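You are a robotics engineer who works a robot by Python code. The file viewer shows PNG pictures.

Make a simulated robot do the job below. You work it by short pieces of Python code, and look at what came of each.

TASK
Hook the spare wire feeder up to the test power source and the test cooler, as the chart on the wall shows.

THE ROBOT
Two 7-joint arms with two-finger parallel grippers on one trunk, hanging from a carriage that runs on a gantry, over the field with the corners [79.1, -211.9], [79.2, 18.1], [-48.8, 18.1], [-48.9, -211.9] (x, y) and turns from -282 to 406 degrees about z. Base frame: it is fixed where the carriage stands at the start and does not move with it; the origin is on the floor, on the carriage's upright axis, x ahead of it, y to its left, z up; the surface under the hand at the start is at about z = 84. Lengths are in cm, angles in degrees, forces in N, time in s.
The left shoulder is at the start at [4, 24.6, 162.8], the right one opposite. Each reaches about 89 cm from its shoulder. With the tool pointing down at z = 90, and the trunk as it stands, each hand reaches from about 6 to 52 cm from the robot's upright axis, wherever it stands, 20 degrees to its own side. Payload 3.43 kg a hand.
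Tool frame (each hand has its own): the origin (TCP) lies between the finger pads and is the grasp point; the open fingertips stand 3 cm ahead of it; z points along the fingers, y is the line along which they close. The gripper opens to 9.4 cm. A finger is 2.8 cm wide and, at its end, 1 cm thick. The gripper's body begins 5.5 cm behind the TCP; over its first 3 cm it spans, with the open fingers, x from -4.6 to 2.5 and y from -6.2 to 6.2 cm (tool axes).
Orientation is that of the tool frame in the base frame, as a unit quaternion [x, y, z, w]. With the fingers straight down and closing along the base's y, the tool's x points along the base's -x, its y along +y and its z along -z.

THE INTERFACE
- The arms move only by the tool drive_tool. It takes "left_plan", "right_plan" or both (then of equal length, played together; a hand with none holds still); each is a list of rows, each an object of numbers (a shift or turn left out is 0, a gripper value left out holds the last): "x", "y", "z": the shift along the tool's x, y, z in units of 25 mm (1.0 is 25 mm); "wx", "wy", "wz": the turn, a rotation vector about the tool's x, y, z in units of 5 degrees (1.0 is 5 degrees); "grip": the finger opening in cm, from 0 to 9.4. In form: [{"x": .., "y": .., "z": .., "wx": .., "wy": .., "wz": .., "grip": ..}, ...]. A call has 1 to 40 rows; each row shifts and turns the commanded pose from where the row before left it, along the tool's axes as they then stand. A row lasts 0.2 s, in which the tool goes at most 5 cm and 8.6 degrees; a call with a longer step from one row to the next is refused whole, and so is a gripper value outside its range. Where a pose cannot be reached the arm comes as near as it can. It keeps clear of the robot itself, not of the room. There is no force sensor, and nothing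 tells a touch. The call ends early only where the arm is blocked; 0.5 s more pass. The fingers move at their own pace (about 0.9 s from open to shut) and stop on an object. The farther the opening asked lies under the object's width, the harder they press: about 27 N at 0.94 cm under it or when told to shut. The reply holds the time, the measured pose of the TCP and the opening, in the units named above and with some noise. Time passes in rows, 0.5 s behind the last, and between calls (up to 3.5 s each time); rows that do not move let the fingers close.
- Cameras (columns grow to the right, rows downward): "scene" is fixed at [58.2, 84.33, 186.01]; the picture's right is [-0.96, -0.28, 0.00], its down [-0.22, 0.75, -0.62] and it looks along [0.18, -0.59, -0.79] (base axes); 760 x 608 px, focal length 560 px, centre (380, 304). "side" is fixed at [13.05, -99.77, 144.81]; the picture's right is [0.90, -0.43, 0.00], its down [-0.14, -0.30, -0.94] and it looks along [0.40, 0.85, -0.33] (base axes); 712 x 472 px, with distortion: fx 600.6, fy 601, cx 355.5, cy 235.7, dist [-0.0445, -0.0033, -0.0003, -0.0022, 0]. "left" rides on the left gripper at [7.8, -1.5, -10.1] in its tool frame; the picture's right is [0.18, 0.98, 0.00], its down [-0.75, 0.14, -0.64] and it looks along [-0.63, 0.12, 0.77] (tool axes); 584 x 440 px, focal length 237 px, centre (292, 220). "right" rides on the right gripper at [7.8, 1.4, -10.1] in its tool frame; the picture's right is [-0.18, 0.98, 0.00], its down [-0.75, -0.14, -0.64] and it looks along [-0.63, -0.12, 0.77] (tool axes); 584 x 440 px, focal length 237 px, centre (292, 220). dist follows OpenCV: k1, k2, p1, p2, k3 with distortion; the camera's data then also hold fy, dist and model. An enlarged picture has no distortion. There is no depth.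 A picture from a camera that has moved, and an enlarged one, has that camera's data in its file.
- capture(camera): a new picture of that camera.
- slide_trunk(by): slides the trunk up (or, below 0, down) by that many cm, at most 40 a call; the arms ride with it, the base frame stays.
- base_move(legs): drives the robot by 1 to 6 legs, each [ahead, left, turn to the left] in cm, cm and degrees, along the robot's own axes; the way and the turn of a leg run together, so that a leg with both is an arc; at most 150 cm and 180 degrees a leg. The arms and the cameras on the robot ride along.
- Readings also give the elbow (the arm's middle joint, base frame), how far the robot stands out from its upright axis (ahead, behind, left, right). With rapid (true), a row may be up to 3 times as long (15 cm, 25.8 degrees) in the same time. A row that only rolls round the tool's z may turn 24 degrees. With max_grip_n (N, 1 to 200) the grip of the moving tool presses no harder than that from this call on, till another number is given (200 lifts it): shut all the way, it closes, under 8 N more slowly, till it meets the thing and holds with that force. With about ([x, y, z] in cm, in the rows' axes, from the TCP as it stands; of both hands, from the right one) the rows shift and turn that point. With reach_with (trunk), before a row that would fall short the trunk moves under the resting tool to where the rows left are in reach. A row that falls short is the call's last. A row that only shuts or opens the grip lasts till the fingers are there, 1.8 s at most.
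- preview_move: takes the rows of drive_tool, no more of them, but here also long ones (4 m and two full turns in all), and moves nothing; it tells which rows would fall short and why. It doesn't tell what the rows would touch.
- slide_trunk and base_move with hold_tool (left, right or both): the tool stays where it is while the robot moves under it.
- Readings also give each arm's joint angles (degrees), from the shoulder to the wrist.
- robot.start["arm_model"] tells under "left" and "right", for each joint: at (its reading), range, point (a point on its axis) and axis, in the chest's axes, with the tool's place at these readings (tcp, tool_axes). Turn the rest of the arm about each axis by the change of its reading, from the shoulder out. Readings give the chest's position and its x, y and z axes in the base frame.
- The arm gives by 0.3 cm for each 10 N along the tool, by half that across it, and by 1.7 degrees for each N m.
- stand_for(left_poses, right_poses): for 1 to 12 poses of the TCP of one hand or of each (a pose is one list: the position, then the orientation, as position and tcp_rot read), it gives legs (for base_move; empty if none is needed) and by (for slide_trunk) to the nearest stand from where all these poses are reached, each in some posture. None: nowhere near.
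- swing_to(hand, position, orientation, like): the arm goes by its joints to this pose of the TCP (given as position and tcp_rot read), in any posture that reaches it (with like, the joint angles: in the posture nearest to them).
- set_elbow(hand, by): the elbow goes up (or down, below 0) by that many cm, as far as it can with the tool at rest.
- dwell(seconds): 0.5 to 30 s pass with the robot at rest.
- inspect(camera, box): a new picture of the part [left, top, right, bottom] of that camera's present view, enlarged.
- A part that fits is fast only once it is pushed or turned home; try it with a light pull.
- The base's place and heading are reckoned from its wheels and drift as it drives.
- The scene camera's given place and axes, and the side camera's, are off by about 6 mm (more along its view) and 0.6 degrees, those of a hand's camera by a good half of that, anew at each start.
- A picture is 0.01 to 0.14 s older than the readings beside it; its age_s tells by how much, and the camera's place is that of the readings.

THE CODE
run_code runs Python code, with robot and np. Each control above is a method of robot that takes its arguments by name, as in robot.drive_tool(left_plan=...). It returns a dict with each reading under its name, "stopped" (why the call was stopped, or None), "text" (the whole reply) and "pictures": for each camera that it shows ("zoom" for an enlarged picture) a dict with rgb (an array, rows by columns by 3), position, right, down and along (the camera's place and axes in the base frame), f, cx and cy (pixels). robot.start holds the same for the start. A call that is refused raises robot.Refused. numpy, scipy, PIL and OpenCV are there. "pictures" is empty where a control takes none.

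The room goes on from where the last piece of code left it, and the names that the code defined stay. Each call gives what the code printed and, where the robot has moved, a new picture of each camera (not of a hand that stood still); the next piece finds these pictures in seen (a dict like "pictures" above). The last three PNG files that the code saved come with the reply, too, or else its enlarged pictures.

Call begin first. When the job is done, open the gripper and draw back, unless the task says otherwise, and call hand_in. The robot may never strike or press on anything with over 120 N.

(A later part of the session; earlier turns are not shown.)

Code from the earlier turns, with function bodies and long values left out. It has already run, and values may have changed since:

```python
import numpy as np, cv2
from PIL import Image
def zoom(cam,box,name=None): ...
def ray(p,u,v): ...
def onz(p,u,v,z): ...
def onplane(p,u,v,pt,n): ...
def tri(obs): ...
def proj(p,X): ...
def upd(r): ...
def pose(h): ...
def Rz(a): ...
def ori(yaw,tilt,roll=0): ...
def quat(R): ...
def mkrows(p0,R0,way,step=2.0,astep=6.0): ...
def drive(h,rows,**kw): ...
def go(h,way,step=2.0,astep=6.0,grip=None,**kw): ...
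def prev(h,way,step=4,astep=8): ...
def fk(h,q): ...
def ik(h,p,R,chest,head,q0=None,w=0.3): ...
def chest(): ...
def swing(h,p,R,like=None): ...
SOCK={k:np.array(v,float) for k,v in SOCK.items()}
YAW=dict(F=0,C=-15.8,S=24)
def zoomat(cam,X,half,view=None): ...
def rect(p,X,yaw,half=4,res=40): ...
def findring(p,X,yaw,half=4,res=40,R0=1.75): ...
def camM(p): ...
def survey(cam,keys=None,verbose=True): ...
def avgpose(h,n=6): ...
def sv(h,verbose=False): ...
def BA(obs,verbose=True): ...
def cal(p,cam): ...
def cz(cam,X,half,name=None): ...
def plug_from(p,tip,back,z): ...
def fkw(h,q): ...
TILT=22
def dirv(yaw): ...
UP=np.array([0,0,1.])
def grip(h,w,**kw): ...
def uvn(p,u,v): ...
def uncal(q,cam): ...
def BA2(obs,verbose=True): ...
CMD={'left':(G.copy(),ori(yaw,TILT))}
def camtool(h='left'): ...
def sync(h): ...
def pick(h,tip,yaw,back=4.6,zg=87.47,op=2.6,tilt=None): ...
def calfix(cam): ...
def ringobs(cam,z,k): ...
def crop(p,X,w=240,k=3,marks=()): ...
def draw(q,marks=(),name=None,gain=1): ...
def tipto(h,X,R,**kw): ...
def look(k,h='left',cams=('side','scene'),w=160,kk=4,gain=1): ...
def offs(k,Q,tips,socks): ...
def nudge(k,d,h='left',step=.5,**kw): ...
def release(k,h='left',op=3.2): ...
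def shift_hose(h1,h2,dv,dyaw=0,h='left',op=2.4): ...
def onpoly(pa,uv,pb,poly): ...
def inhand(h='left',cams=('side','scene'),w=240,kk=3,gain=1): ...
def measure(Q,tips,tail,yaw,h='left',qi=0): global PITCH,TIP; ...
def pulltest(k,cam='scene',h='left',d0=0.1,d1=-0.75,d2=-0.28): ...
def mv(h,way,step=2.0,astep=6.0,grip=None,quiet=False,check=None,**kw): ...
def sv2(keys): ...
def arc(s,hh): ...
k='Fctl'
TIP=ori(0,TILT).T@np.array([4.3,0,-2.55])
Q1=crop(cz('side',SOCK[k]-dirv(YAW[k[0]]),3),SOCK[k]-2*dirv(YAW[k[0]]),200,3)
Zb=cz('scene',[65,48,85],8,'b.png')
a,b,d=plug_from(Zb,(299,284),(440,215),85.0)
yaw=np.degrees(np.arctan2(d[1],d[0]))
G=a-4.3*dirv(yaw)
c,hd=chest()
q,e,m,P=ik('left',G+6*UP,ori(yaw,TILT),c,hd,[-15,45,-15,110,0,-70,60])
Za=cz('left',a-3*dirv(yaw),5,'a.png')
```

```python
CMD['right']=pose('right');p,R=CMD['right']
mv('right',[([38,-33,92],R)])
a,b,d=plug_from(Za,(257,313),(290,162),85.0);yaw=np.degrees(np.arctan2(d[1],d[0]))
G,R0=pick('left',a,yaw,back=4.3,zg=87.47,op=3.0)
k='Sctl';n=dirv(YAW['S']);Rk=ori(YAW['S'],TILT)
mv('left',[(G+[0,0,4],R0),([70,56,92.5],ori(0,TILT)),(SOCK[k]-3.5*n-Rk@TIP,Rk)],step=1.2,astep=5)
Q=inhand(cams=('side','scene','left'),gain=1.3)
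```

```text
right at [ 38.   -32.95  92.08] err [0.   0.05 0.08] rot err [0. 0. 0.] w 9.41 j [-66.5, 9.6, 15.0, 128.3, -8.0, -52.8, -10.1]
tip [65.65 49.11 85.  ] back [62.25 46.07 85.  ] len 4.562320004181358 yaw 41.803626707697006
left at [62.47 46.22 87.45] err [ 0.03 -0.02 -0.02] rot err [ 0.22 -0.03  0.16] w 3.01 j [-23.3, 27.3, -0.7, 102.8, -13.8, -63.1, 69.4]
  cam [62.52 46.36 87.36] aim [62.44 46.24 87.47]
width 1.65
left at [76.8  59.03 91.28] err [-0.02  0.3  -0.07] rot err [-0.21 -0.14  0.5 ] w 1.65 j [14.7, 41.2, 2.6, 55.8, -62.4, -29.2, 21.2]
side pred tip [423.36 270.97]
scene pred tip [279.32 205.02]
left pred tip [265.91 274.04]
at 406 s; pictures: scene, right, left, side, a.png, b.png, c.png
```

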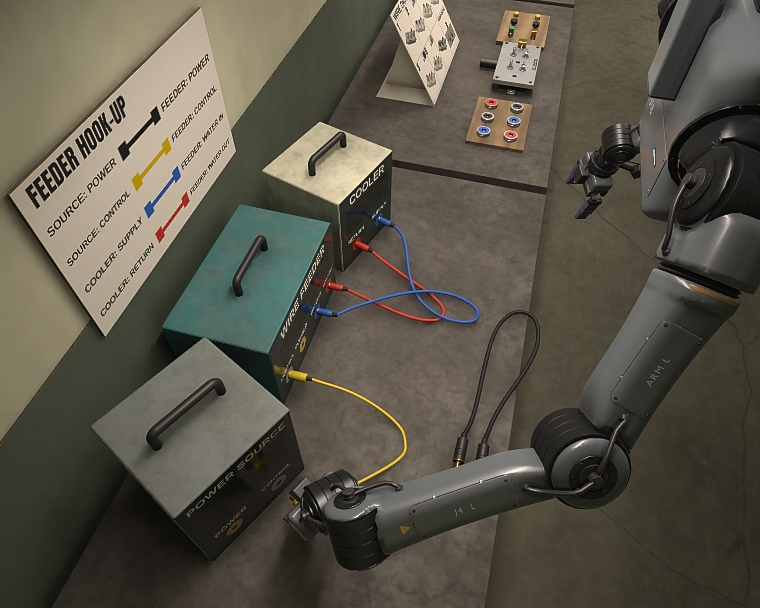

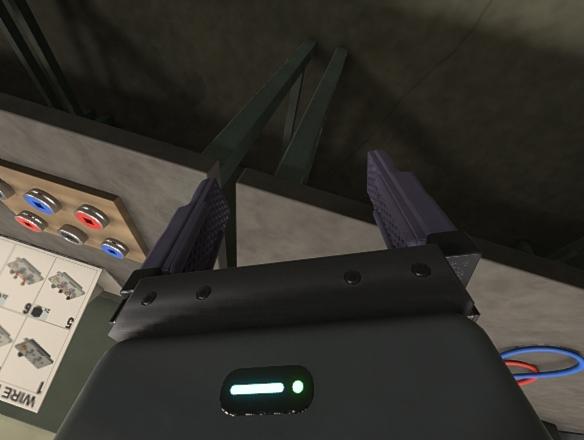

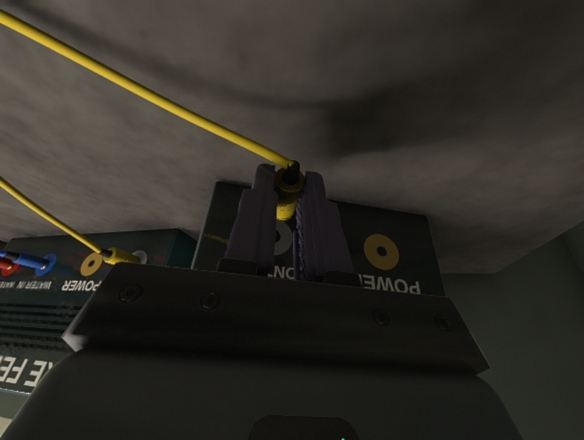

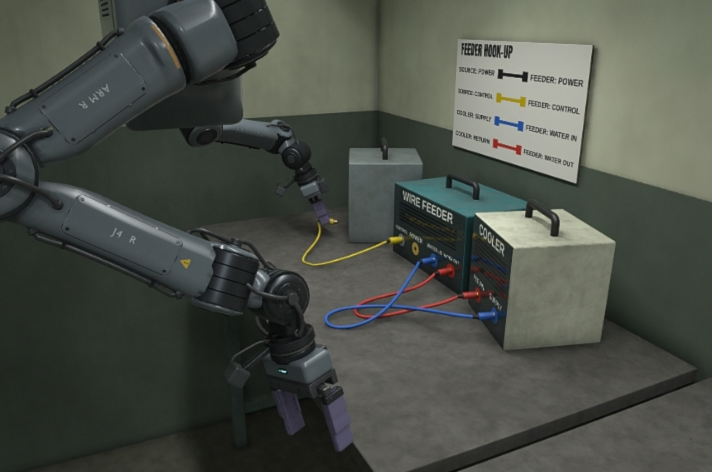

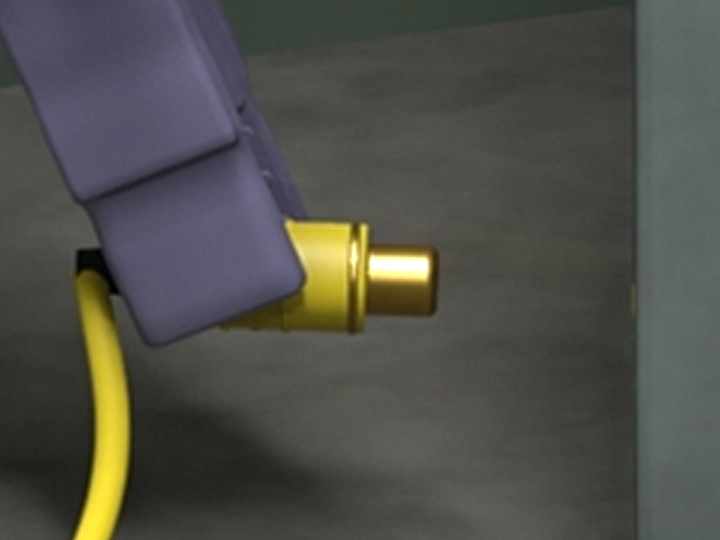

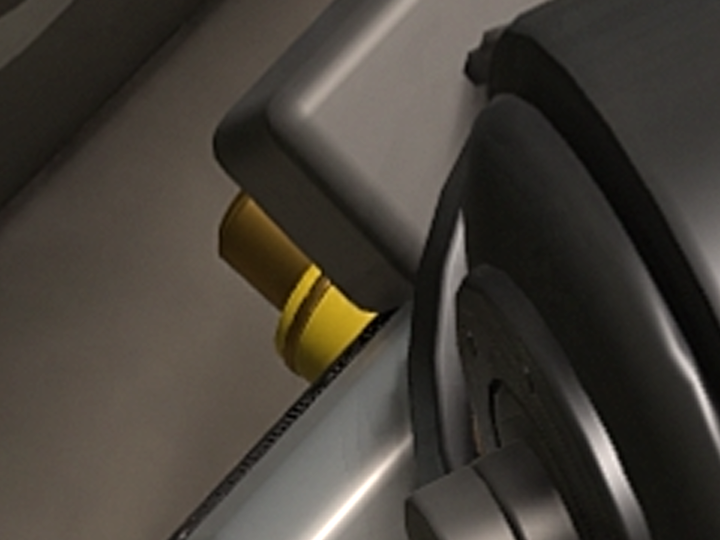

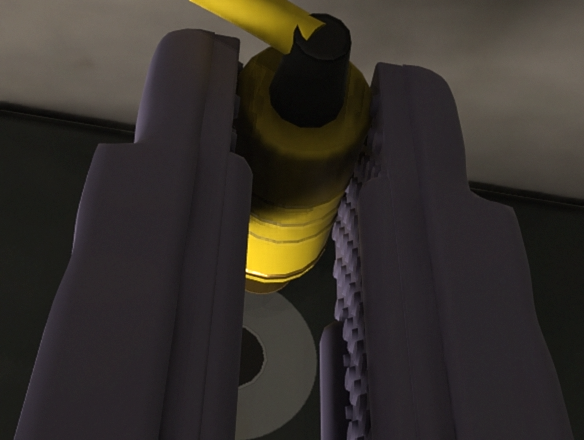

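```python
def sock_in_tool(k,other=None,h='left'):
    out={}
    for kk in [k]+([other] if other else []):
        z=cz(h,SOCK[kk],4);Xc,rad,inl,el=findring(z,SOCK[kk],YAW[kk[0]])
        p,R=camtool(h);X=z['position']+(Xc-z['position'])*1.712/rad
        print(kk,'plane',Rz(-YAW[kk[0]])@(Xc-SOCK[kk]),'scaled',Rz(-YAW[kk[0]])@(X-SOCK[kk]),'rad',round(rad,3),'inl',round(inl,2),'in tool',R.T@(X-p));out[kk]=X
    return out
o=sock_in_tool('Spow')
p,R=camtool()
T=onplane(Q[0],438,281,p,R[:,1]);B=onplane(Q[0],78,270,p,R[:,1]);d=R.T@(T-B);PITCH=np.degrees(np.arctan2(d[2],-d[0]));TIP=R.T@(T-p)
print(TIP,Rz(-YAW['S'])@(T-p),PITCH,np.linalg.norm(d),'scene',proj(Q[1],T),'left',proj(Q[2],T))
print('face in side view',proj(Q[0],SOCK['Sctl']),proj(Q[0],SOCK['Spow']))
print('scene tip',Rz(-YAW['S'])@(tri([(Q[0],438,281),(Q[1],252,209)])[0]-T))
```

```text
Spow plane [ 0.    0.12 -0.11] scaled [-0.19  0.   -0.02] rad 1.729 inl 1.0 in tool [-6.48  9.96  5.19]
[-3.33  0.    4.04] [ 4.62  0.03 -2.48] 24.09577782903485 5.977378134319327 scene [273.44 180.72] left [255.7  273.05]
face in side view [645.97 273.34] [650.25  97.61]
scene tip [-0.01  0.3  -0.1 ]
at 406 s; pictures: 1065_zoom.png
```

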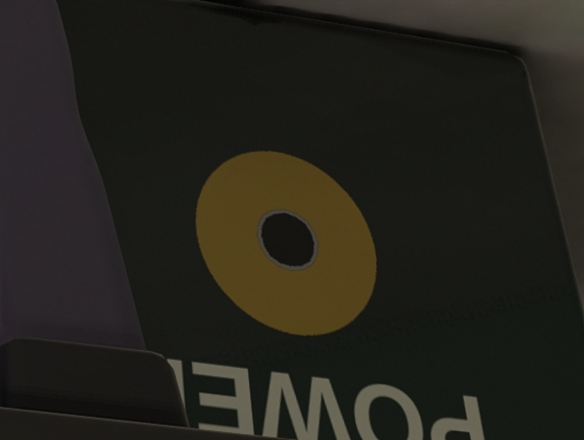

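```python
sync('left');Rk=ori(YAW['S'],PITCH)
tipto('left',SOCK[k]-0.7*n,Rk,step=1)
def circ(C,n,r):
    t=np.cross(n,UP);t/=np.linalg.norm(t);w=np.cross(t,n);th=np.linspace(0,2*np.pi,48)
    return C+r*(np.outer(np.cos(th),t)+np.outer(np.sin(th),w))
def ovl(q,cs,name,gain=1.5):
    im=np.clip(q['rgb'].astype(float)*gain,0,255).astype(np.uint8).copy()
    for P,col in cs:
        for u,v in proj(q,P): cv2.circle(im,(int(round(u)),int(round(v))),1,col,-1)
    Image.fromarray(im).save(name)
def look2(k,rp,lp,rb,rh,h='left'):
    n=dirv(YAW[k[0]]);p,R=camtool(h);T=p+R@TIP;ax=R@ori(0,PITCH).T@np.array([1.,0,0])
    print('tip rel socket',Rz(-YAW[k[0]])@(T-SOCK[k]));C=SOCK[k]-n
    Q=[crop(cz('side',C,3),C,140,5),crop(cz('scene',C,3),C,160,4),crop(cz(h,C,2.2),SOCK[k]-0.5*n,300,2)]
    cs=[(circ(SOCK[k],n,rh),(0,255,0)),(circ(SOCK[k],n,1.712),(0,255,0)),(circ(T-0.1*ax,ax,rp),(255,0,255)),(circ(T-lp*ax,ax,rb),(255,0,255))]
    for q,nm in zip(Q,('a.png','b.png','c.png')): ovl(q,cs,nm);print(proj(q,T),proj(q,SOCK[k]))
    return Q
Q=look2(k,0.575,1.2,0.9,0.64);o=sock_in_tool('Spow')
```

```text
left at [79.28 57.81 91.22] err [ 0.17 -0.02 -0.09] rot err [ 0.24 -0.21 -0.11] w 1.65 j [17.9, 39.5, 0.8, 53.1, -60.1, -28.6, 18.9]
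tip rel socket [-0.62 -0.15 -0.08]
[387.76 274.61] [450.21 262.67]
[300.93 195.  ] [226.46 151.77]
[279.69 202.1 ] [289.8  258.37]
Spow plane [-0.    0.12 -0.14] scaled [-0.11  0.05 -0.09] rad 1.723 inl 1.0 in tool [-3.76 10.18  4.32]
at 407 s; pictures: scene, left, side, a.png, b.png, c.png
```

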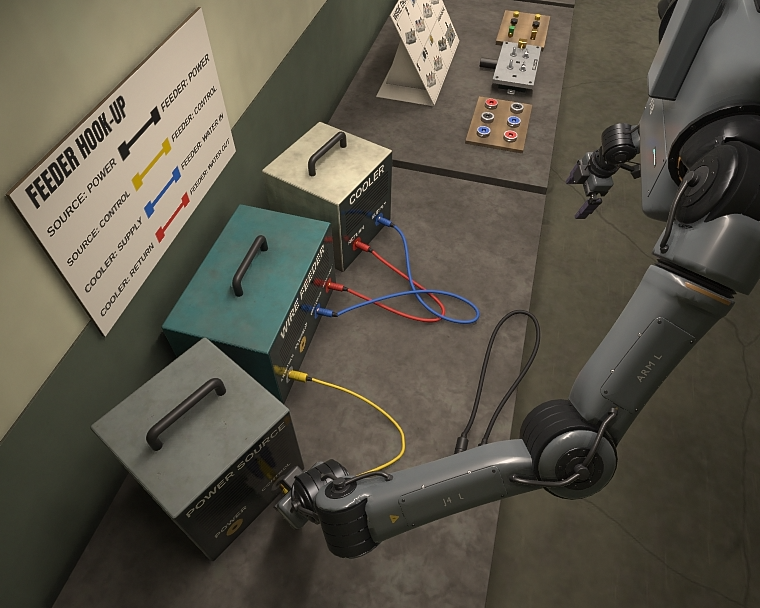

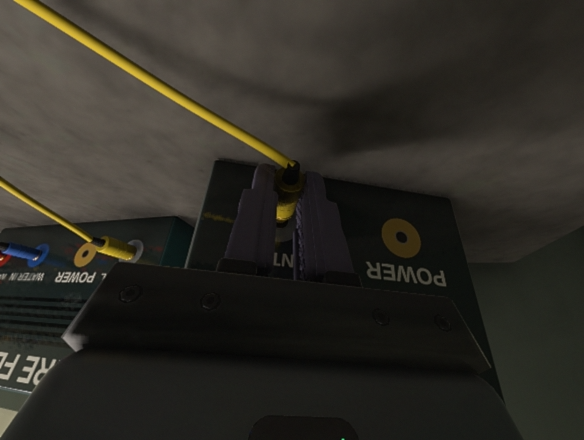

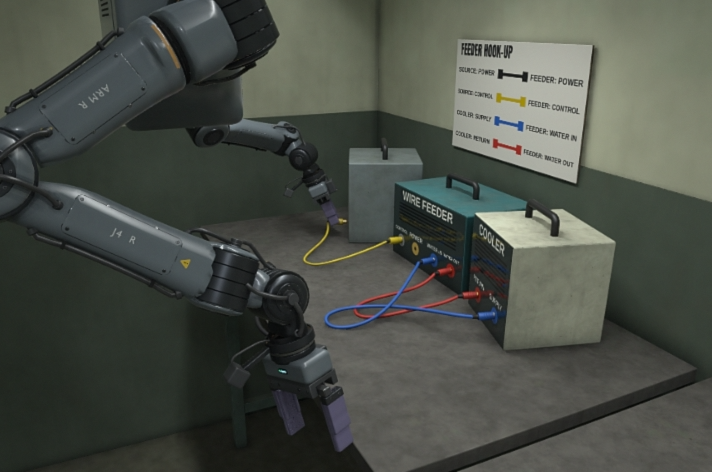

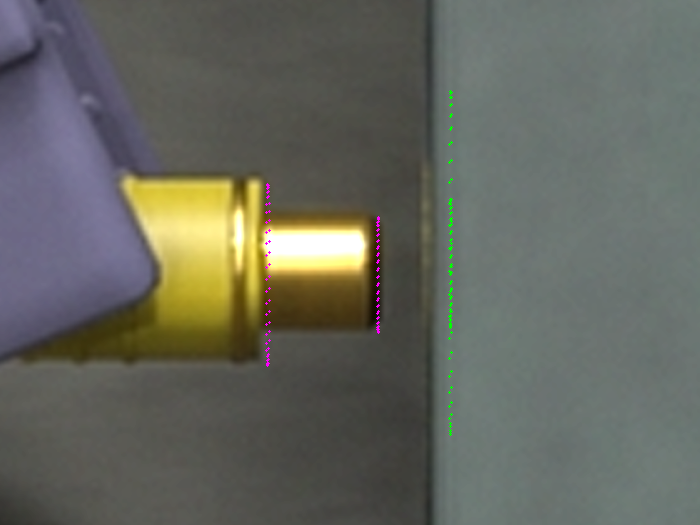

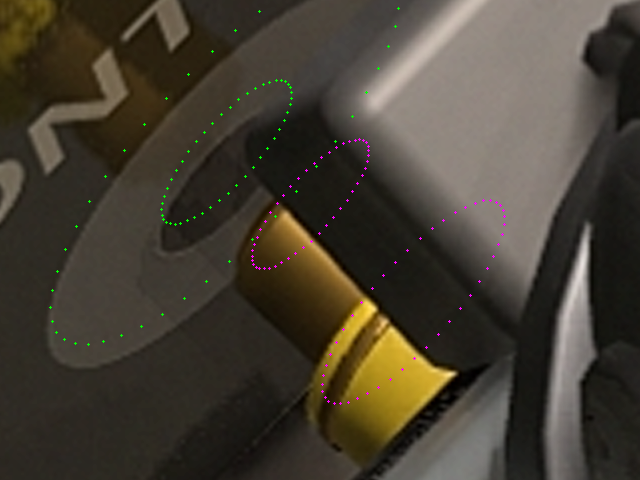

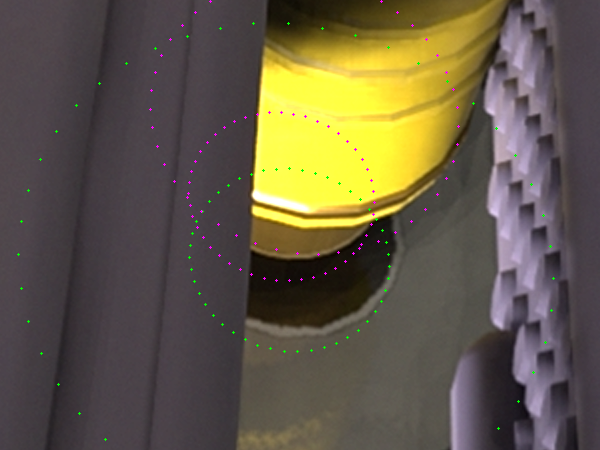

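```python
def solve_rel(k,Q,shifts,W):
    p,R=camtool();T=p+R@TIP;Y=Rz(YAW[k[0]]);A=[];b=[]
    for q,s,w in zip(Q,shifts,W):
        J=np.array([(proj(q,T+0.1*Y[:,i])-proj(q,T))/.1 for i in range(3)]).T;sc=np.linalg.norm(J)/1.414
        for j in range(2): A.append(J[j]*w[j]/sc);b.append(s[j]*w[j]/sc)
    A=np.array(A);b=np.array(b);x=np.linalg.lstsq(A,b,rcond=None)[0];o=Y.T@(T-SOCK[k])+x
    print('corr',x,'res',A@x-b,'offset',o);return o
o=solve_rel(k,Q,[(13,-3),(-12,-3),(-6,0)],[(1,.4),(1,1),(1.5,1.5)])
nudge(k,[0.15,-o[1],-o[2]])
nudge(k,[-o[0]-0.15+0.5,0,0],step=.25)
Q=look2(k,0.575,1.2,0.9,0.64)
```

```text
corr [ 0.12 -0.01 -0.05] res [-0.01  0.03  0.02 -0.04  0.03  0.  ] offset [-0.5  -0.16 -0.13]
tip rel model [-0.34  0.19  0.18] cmd [-0.55  0.16  0.13] rot [ 0.15 -0.18 -0.01] w 1.65
tip rel model [ 0.2  -0.02  0.19] cmd [0.3  0.16 0.13] rot [ 0.09 -0.09 -0.25] w 1.64
tip rel socket [ 0.2  -0.02  0.19]
[469.91 245.38] [450.21 262.67]
[206.73 123.2 ] [226.46 151.77]
[279.73 301.81] [289.8  261.65]
at 409 s; pictures: scene, left, side, a.png, b.png, c.png
```

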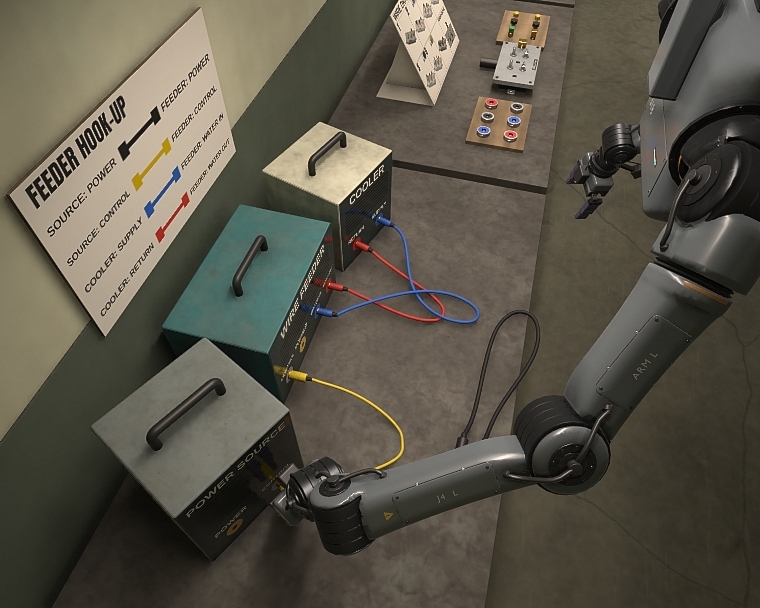

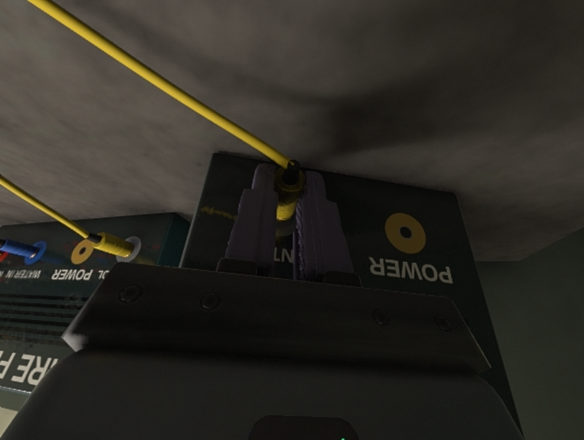

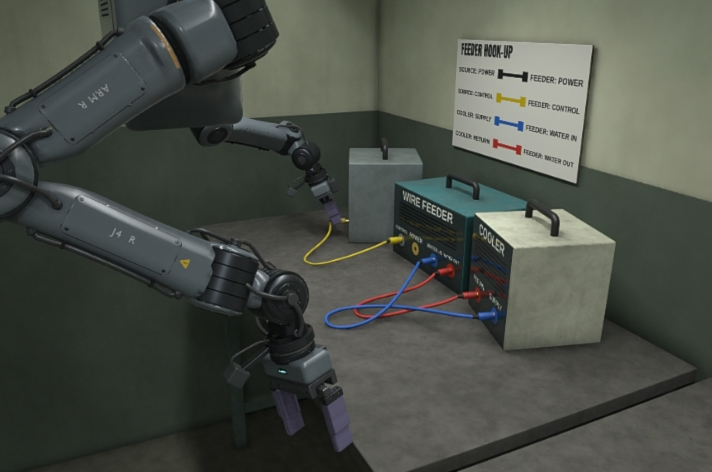

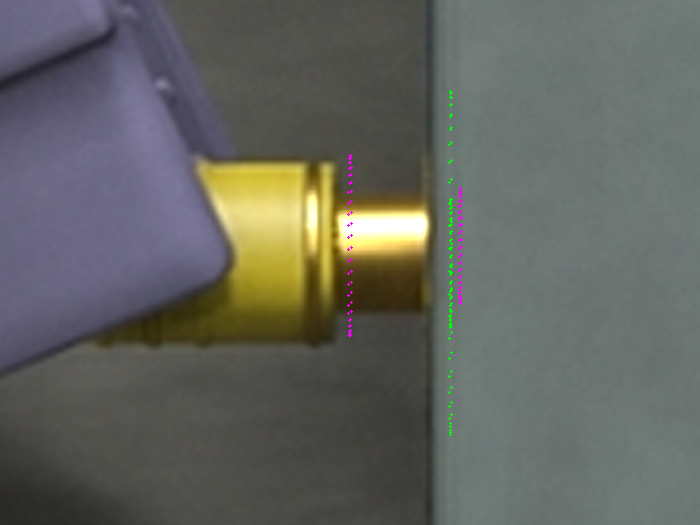

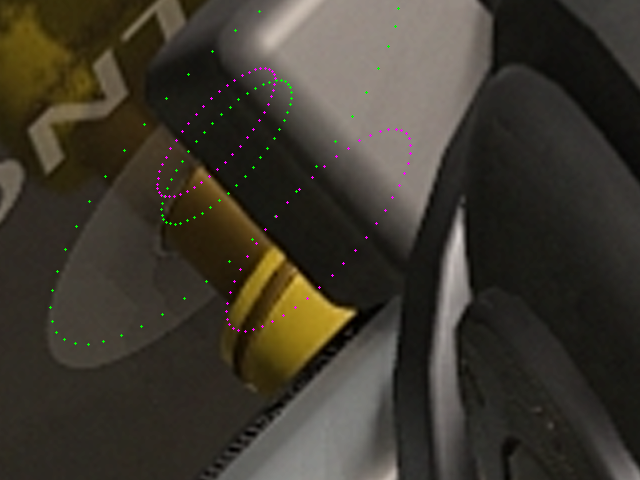

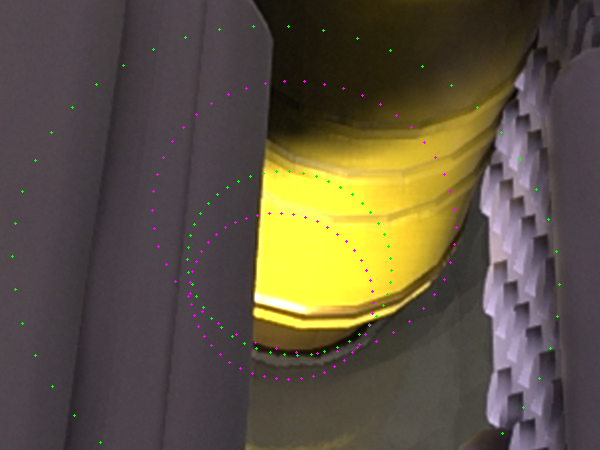

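```python
nudge(k,[0.6,0,0.03],step=.2)
nudge(k,[0.45,0,0.08],step=.15)
Q=look2(k,0.575,1.2,0.9,0.64)
```

```text
tip rel model [ 0.54  0.11 -0.02] cmd [0.9  0.16 0.16] rot [ 0.2   0.15 -0.18] w 1.64
tip rel model [0.6  0.1  0.14] cmd [1.35 0.16 0.24] rot [ 0.48  0.7  -0.1 ] w 1.64
tip rel socket [0.6  0.1  0.14]
[510.45 246.14] [450.21 262.67]
[158.08 102.08] [226.46 151.77]
[290.85 332.65] [289.39 264.85]
at 411 s; pictures: scene, left, side, a.png, b.png, c.png
```

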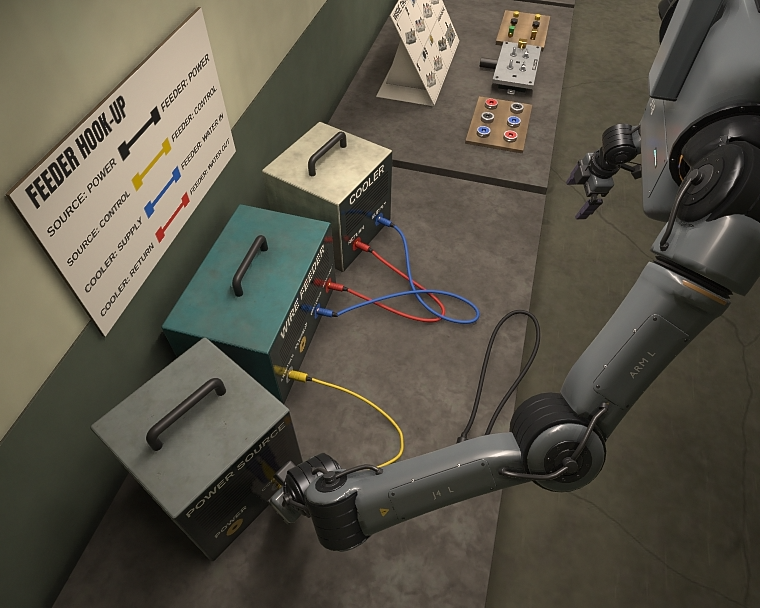

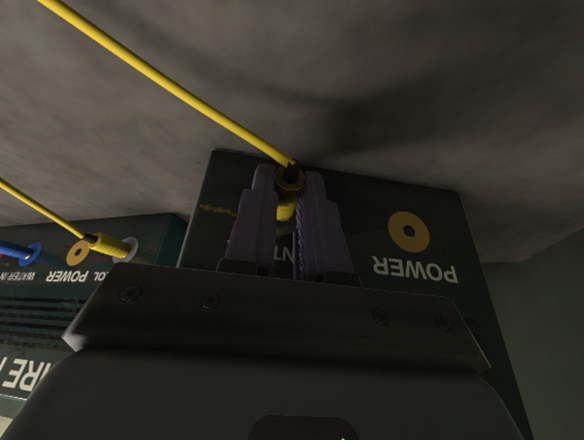

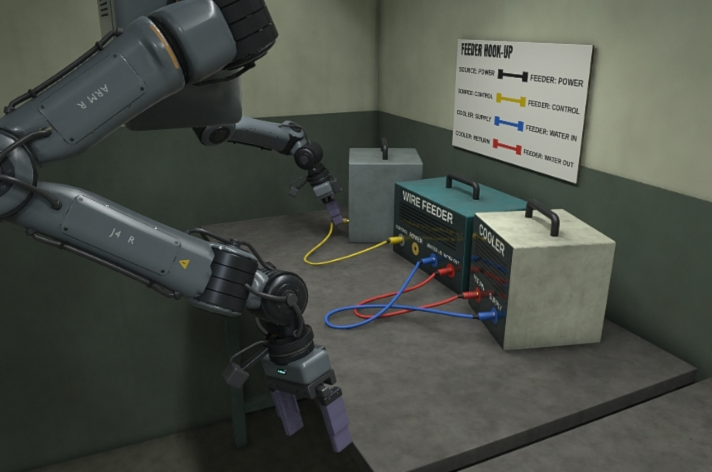

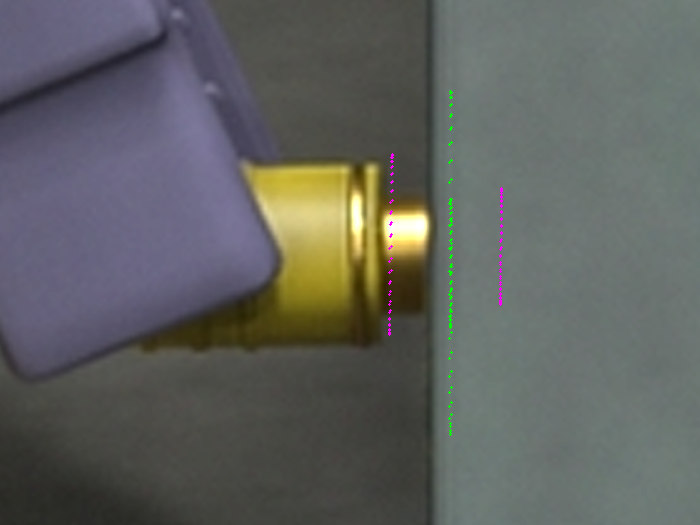

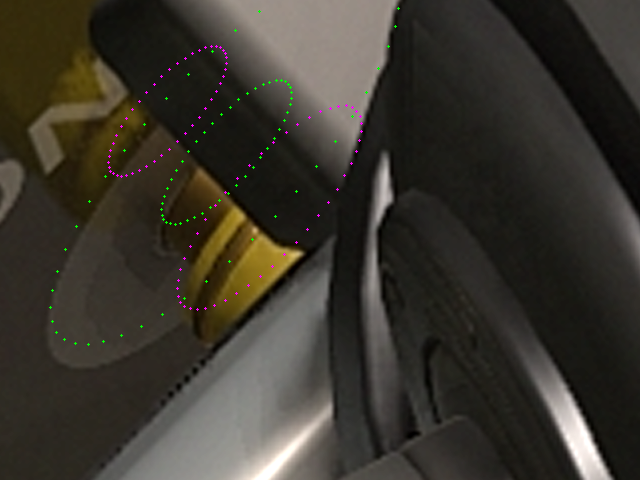

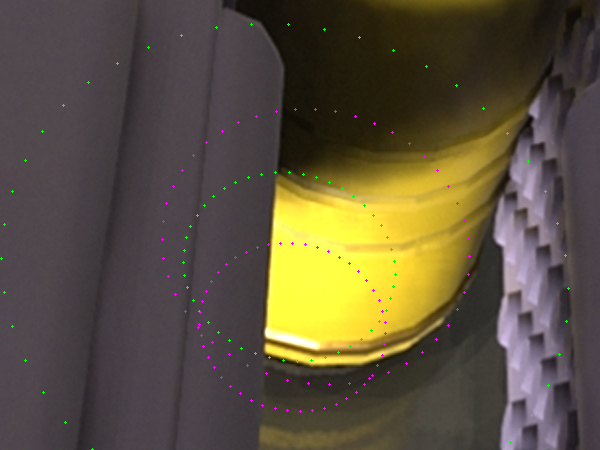

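```python
nudge(k,[0.25,0,0.05],step=.15)
nudge(k,[0.25,0,0.05],step=.15)
Q=look2(k,0.575,1.2,0.9,0.64)
```

```text
tip rel model [0.69 0.07 0.04] cmd [1.6  0.16 0.29] rot [0.59 0.91 0.03] w 1.64
tip rel model [ 1.23 -0.01  0.03] cmd [1.85 0.16 0.34] rot [ 0.64  0.83 -0.04] w 1.64
tip rel socket [ 1.23 -0.01  0.03]
[573.41 259.8 ] [450.21 262.67]
[112.53  41.82] [226.46 151.77]
[260.14 365.62] [288.24 266.85]
at 412 s; pictures: scene, left, side, a.png, b.png, c.png
```

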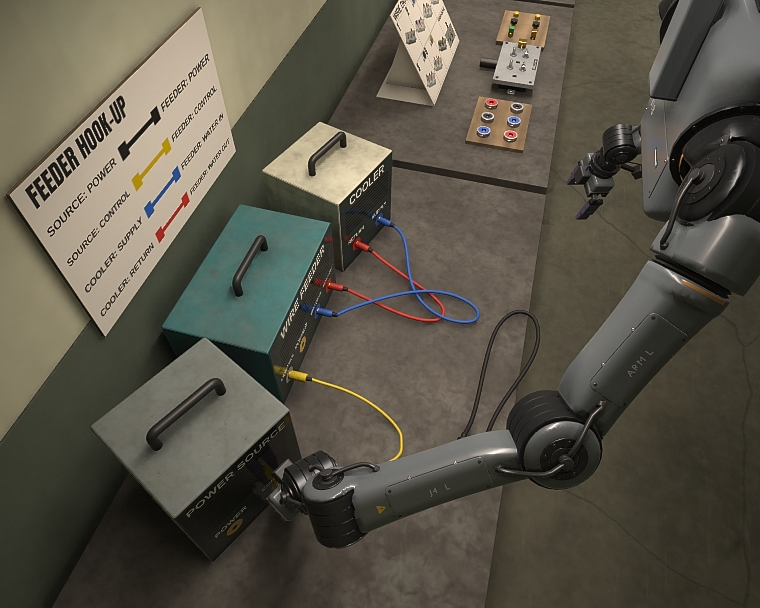

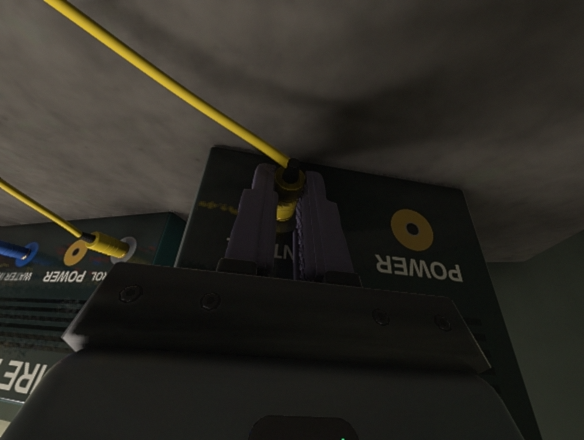

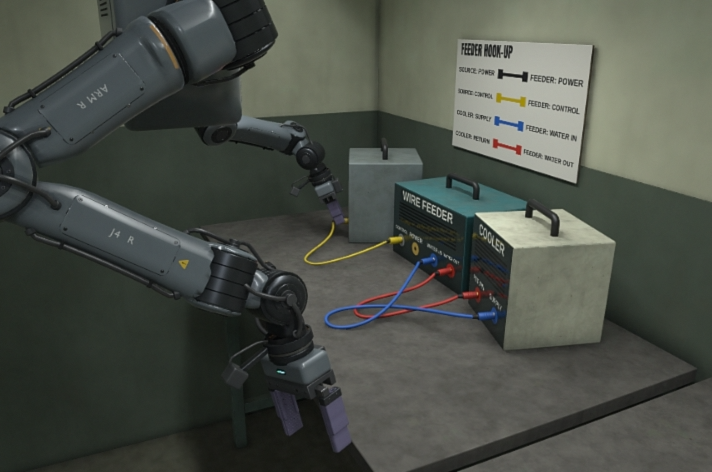

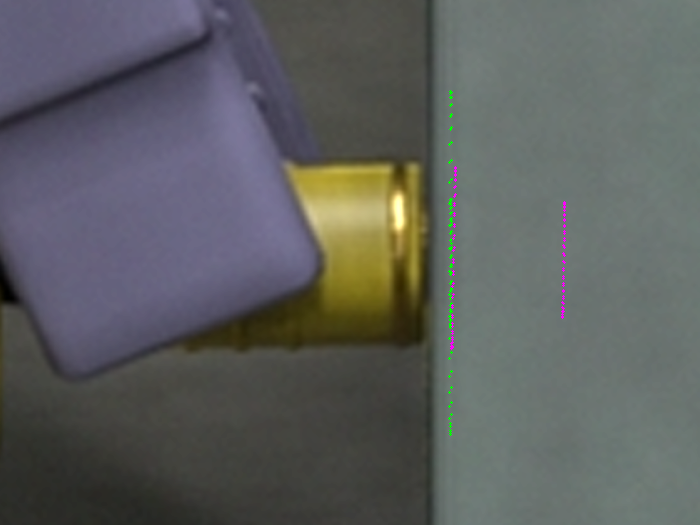

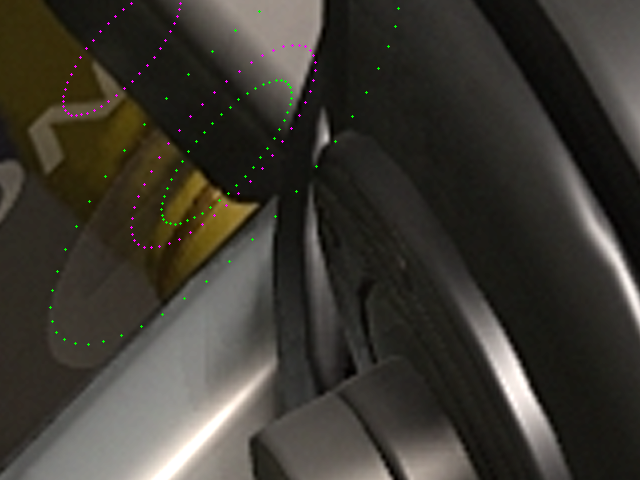

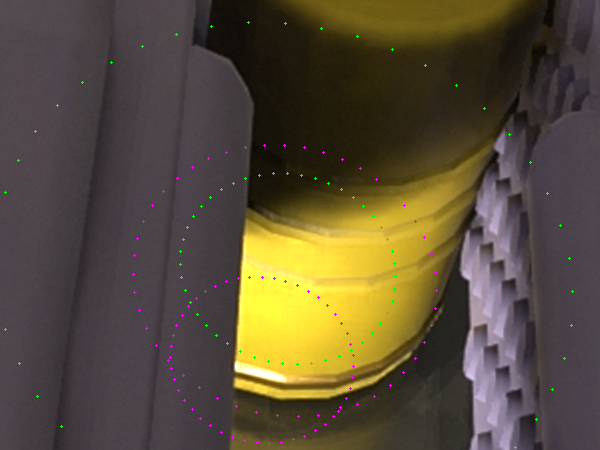

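```python
C=SOCK[k]-n;ims=[]
def snap(cam='side',w=140,kk=5): 
    q=crop(cz(cam,C,3),C,w,kk);H=q['rgb'].shape[0];ims.append(np.clip(q['rgb'][H//2-120:H//2+120]*1.5,0,255).astype(np.uint8))
snap();nudge(k,[0.25,0,0.0],step=.15);snap()
nudge(k,[-0.85,0,-0.2],step=.2);snap()
nudge(k,[-0.32,0,0],step=.2);snap()
nudge(k,[0.3,0,0],step=.2)
Image.fromarray(np.vstack(ims)).save('a.png')
```

```text
tip rel model [ 1.24 -0.01  0.03] cmd [2.1  0.16 0.34] rot [ 0.63  0.91 -0.1 ] w 1.64
tip rel model [1.19 0.05 0.12] cmd [1.25 0.16 0.14] rot [ 0.34  0.26 -0.15] w 1.64
tip rel model [1.19 0.17 0.05] cmd [0.93 0.16 0.14] rot [ 0.17 -0.09  0.  ] w 1.64
tip rel model [1.19 0.18 0.05] cmd [1.23 0.16 0.14] rot [ 0.16 -0.03  0.01] w 1.64
at 415 s; pictures: scene, side, a.png
```

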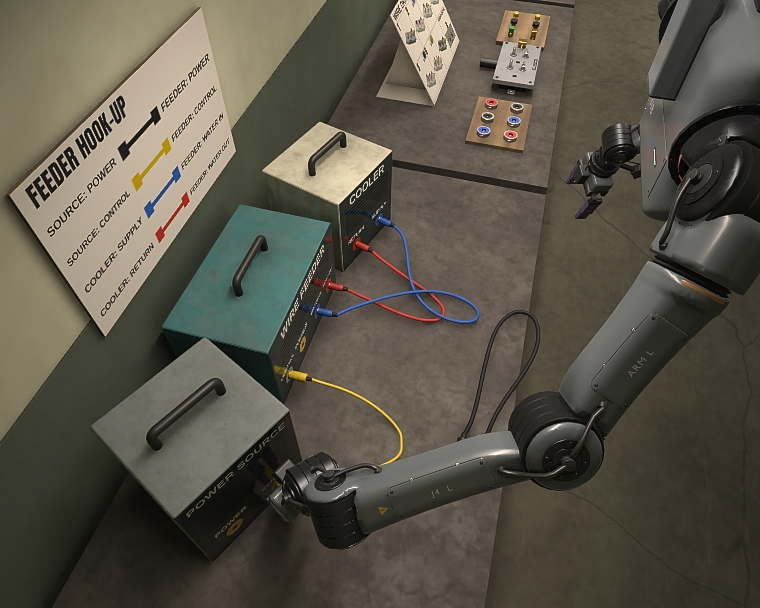

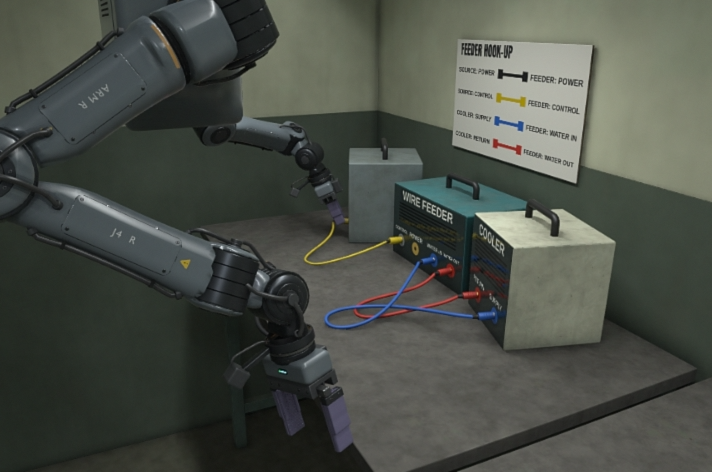

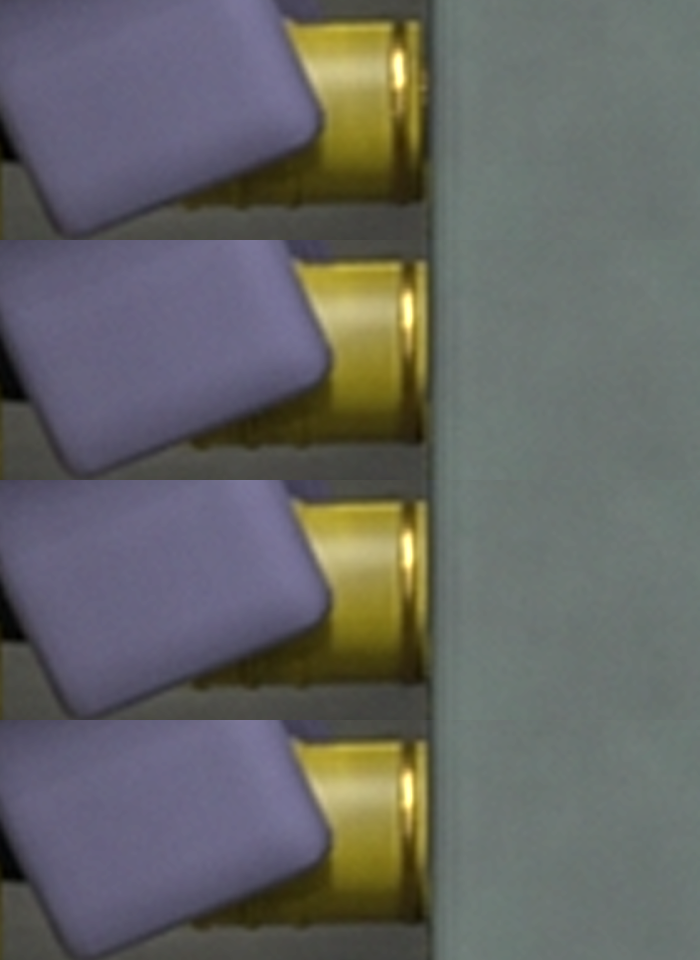

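```python
release(k,op=3.6)
ims=[]
for kk in ('Fctl','Fin','Fout','Cret','Csup'):
    C=SOCK[kk]-0.5*dirv(YAW[kk[0]]);row=[]
    for cam in('scene','side'):
        q=crop(cz(cam,C,3),C,90,5);row.append(np.clip(q['rgb']*1.5,0,255).astype(np.uint8))
    ims.append(np.vstack(row))
Image.fromarray(np.hstack(ims[:3])).save('a.png');Image.fromarray(np.hstack(ims[3:])).save('b.png')
```

```text
width 3.64
left at [76.4  59.22 98.46] err [ 0.   -0.05  0.01] rot err [ 0.24 -0.07  0.02] w 3.64 j [10.6, 45.2, 8.6, 68.9, -72.1, -29.6, 32.1]
at 418 s; pictures: scene, left, side, a.png, b.png
```

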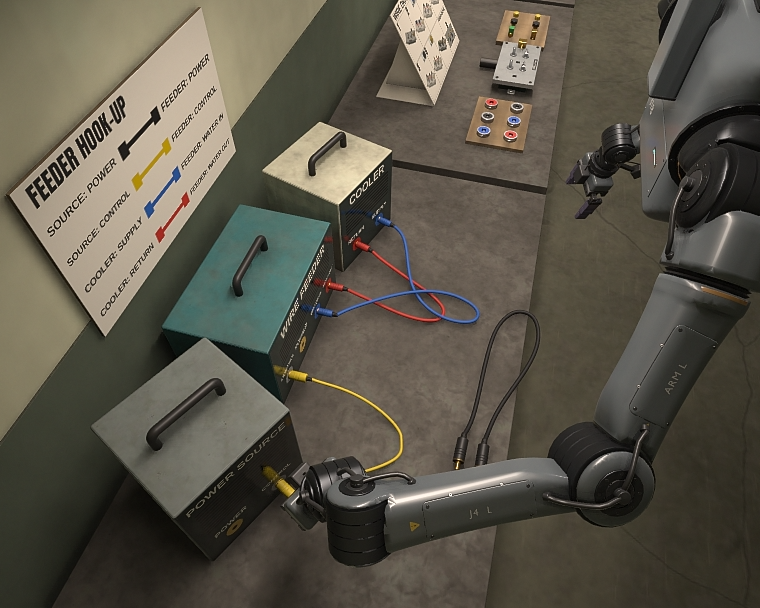

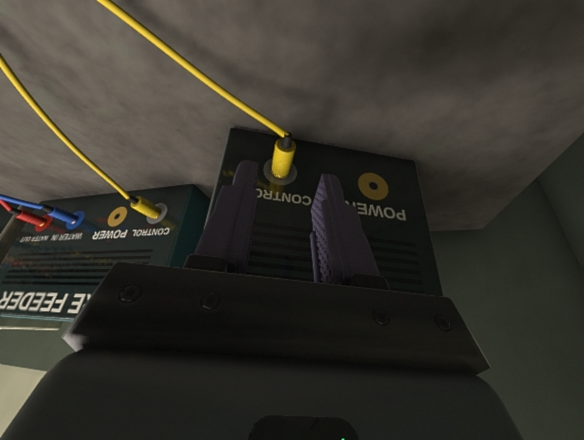

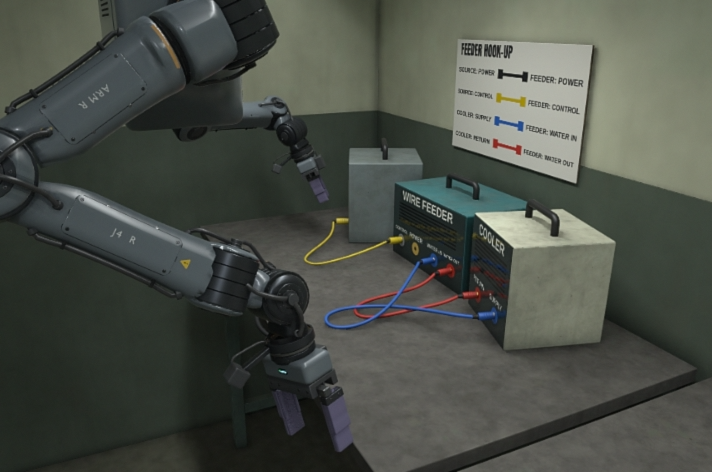

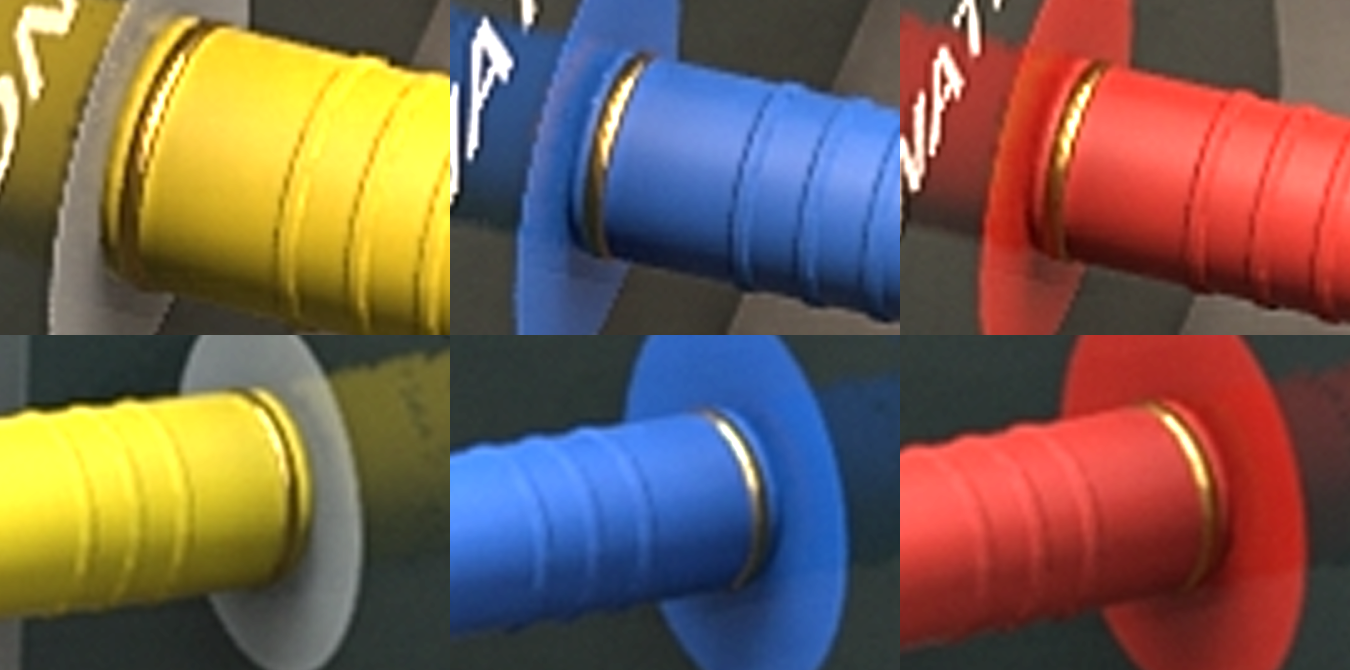

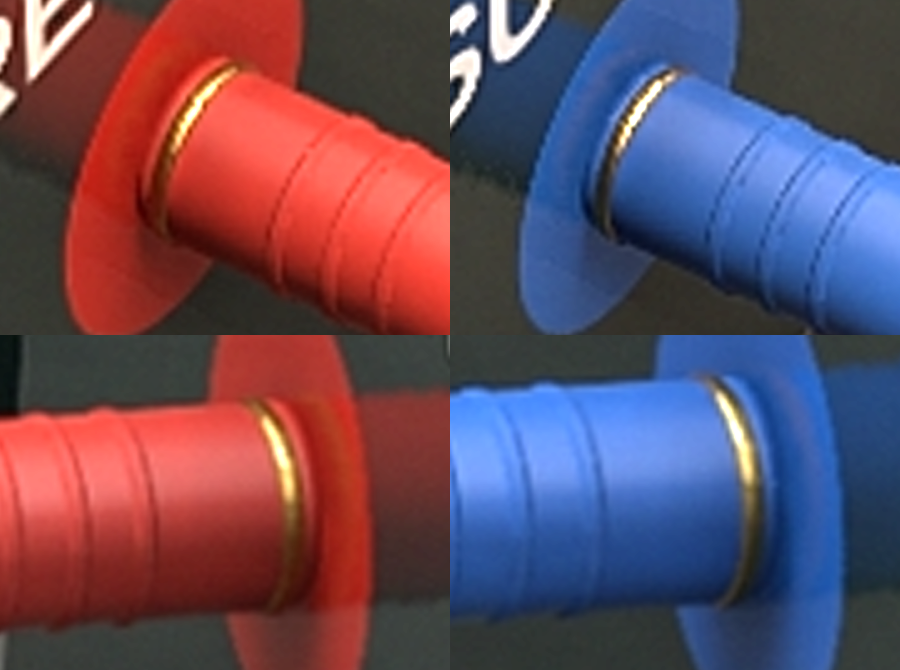

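```python
mv('left',[([66,52,102],ori(10,TILT))])
c,hd=chest();q,e,m,P=ik('left',[56,39,100],ori(90,TILT),c,hd,[-20,30,-20,117,21,-90,90]);print(q,e,m,P[3])
v=cal(robot.capture(camera='scene')['pictures']['scene'],'scene')
a,b,d=plug_from(v,(457,470),(462,440),85.3);yaw=np.degrees(np.arctan2(d[1],d[0]))
G=a-5.0*dirv(yaw);G[2]=93
swing('left',G+[1,1,5],ori(yaw,TILT),q);sync('left')
mv('left',[(G,ori(yaw,TILT))],grip=3.4)
Za=cz('left',a-3*dirv(yaw),6,'a.png')
```

```text
left at [ 65.98  52.03 102.05] err [-0.02  0.03  0.05] rot err [ 0.38 -0.07  0.12] w 3.64 j [-19.4, 48.7, 16.3, 111.7, -69.9, -43.3, 91.7]
[ -18.36   41.59  -26.61  127.47   30.7  -105.75   97.91] 0.0047833354120407085 9.247509411059681 [ 26.5   51.36 119.31]
tip [53.88 43.26 85.3 ] back [54.09 37.14 85.3 ] len 6.126998923113981 yaw 91.99488377244053
left [55.09, 39.31, 98.05] [-20.5, 40.4, -26.2, 125.4, 30.8, -102.6, 99.2] [25.36, 50.88, 119.34]
left at [54.3  38.16 93.09] err [ 0.25 -0.11  0.09] rot err [-0.07  0.12  0.34] w 3.44 j [-19.6, 37.9, -30.7, 118.0, 30.4, -96.4, 102.4]
at 424 s; pictures: scene, left, side, a.png
```

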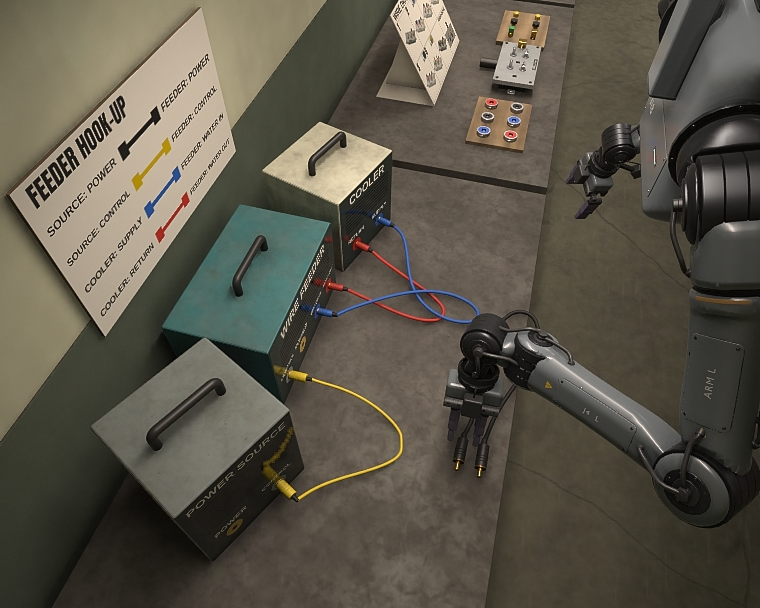

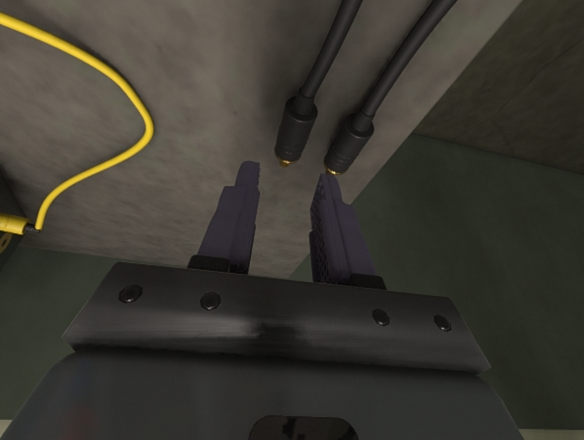

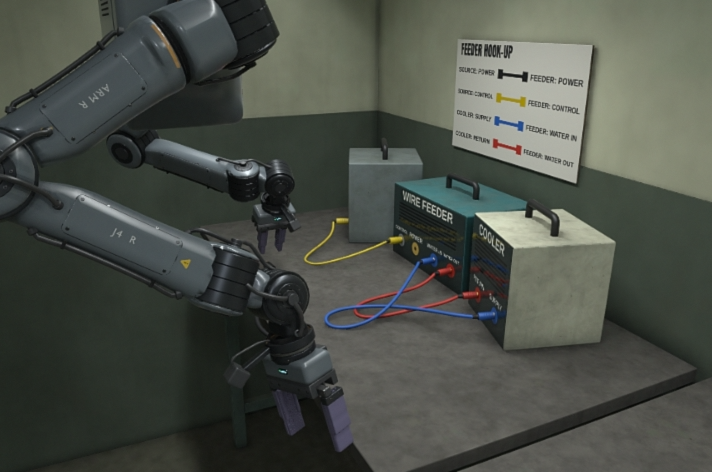

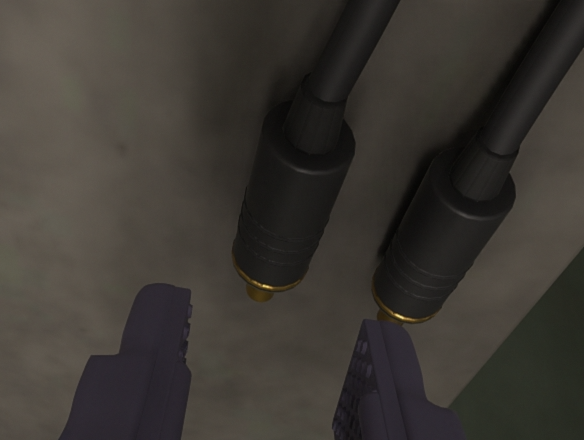

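```python
a,b,d=plug_from(Za,(259,293),(309,136),85.25);yaw=np.degrees(np.arctan2(d[1],d[0]))
print('dia',np.linalg.norm(onz(Za,255,165,85.25)-onz(Za,345,185,85.25)))
G,R0=pick('left',a,yaw,back=5.0,zg=87.47,op=3.2)
mv('left',[(G+[0.5,0,4],R0),([60,46,99],ori(70,TILT))],step=1.2,astep=5)
```

```text
tip [54.12 42.94 85.25] back [53.99 37.4  85.25] len 5.538163726500151 yaw 88.68036734449015
dia 2.2575017775193427
left at [54.05 37.86 87.6 ] err [ 0.04 -0.08  0.13] rot err [ 0.17 -0.07 -0.01] w 3.25 j [-19.5, 34.0, -32.2, 108.7, 29.2, -86.8, 100.3]
  cam [54.08 37.92 87.38] aim [54.01 37.94 87.47]
width 2.07
left at [59.88 45.8  99.  ] err [-0.12 -0.2   0.  ] rot err [-0.02 -0.14  0.24] w 2.09 j [-24.9, 26.6, -3.0, 122.4, 22.6, -91.7, 62.2]
at 430 s; pictures: scene, left, side
```

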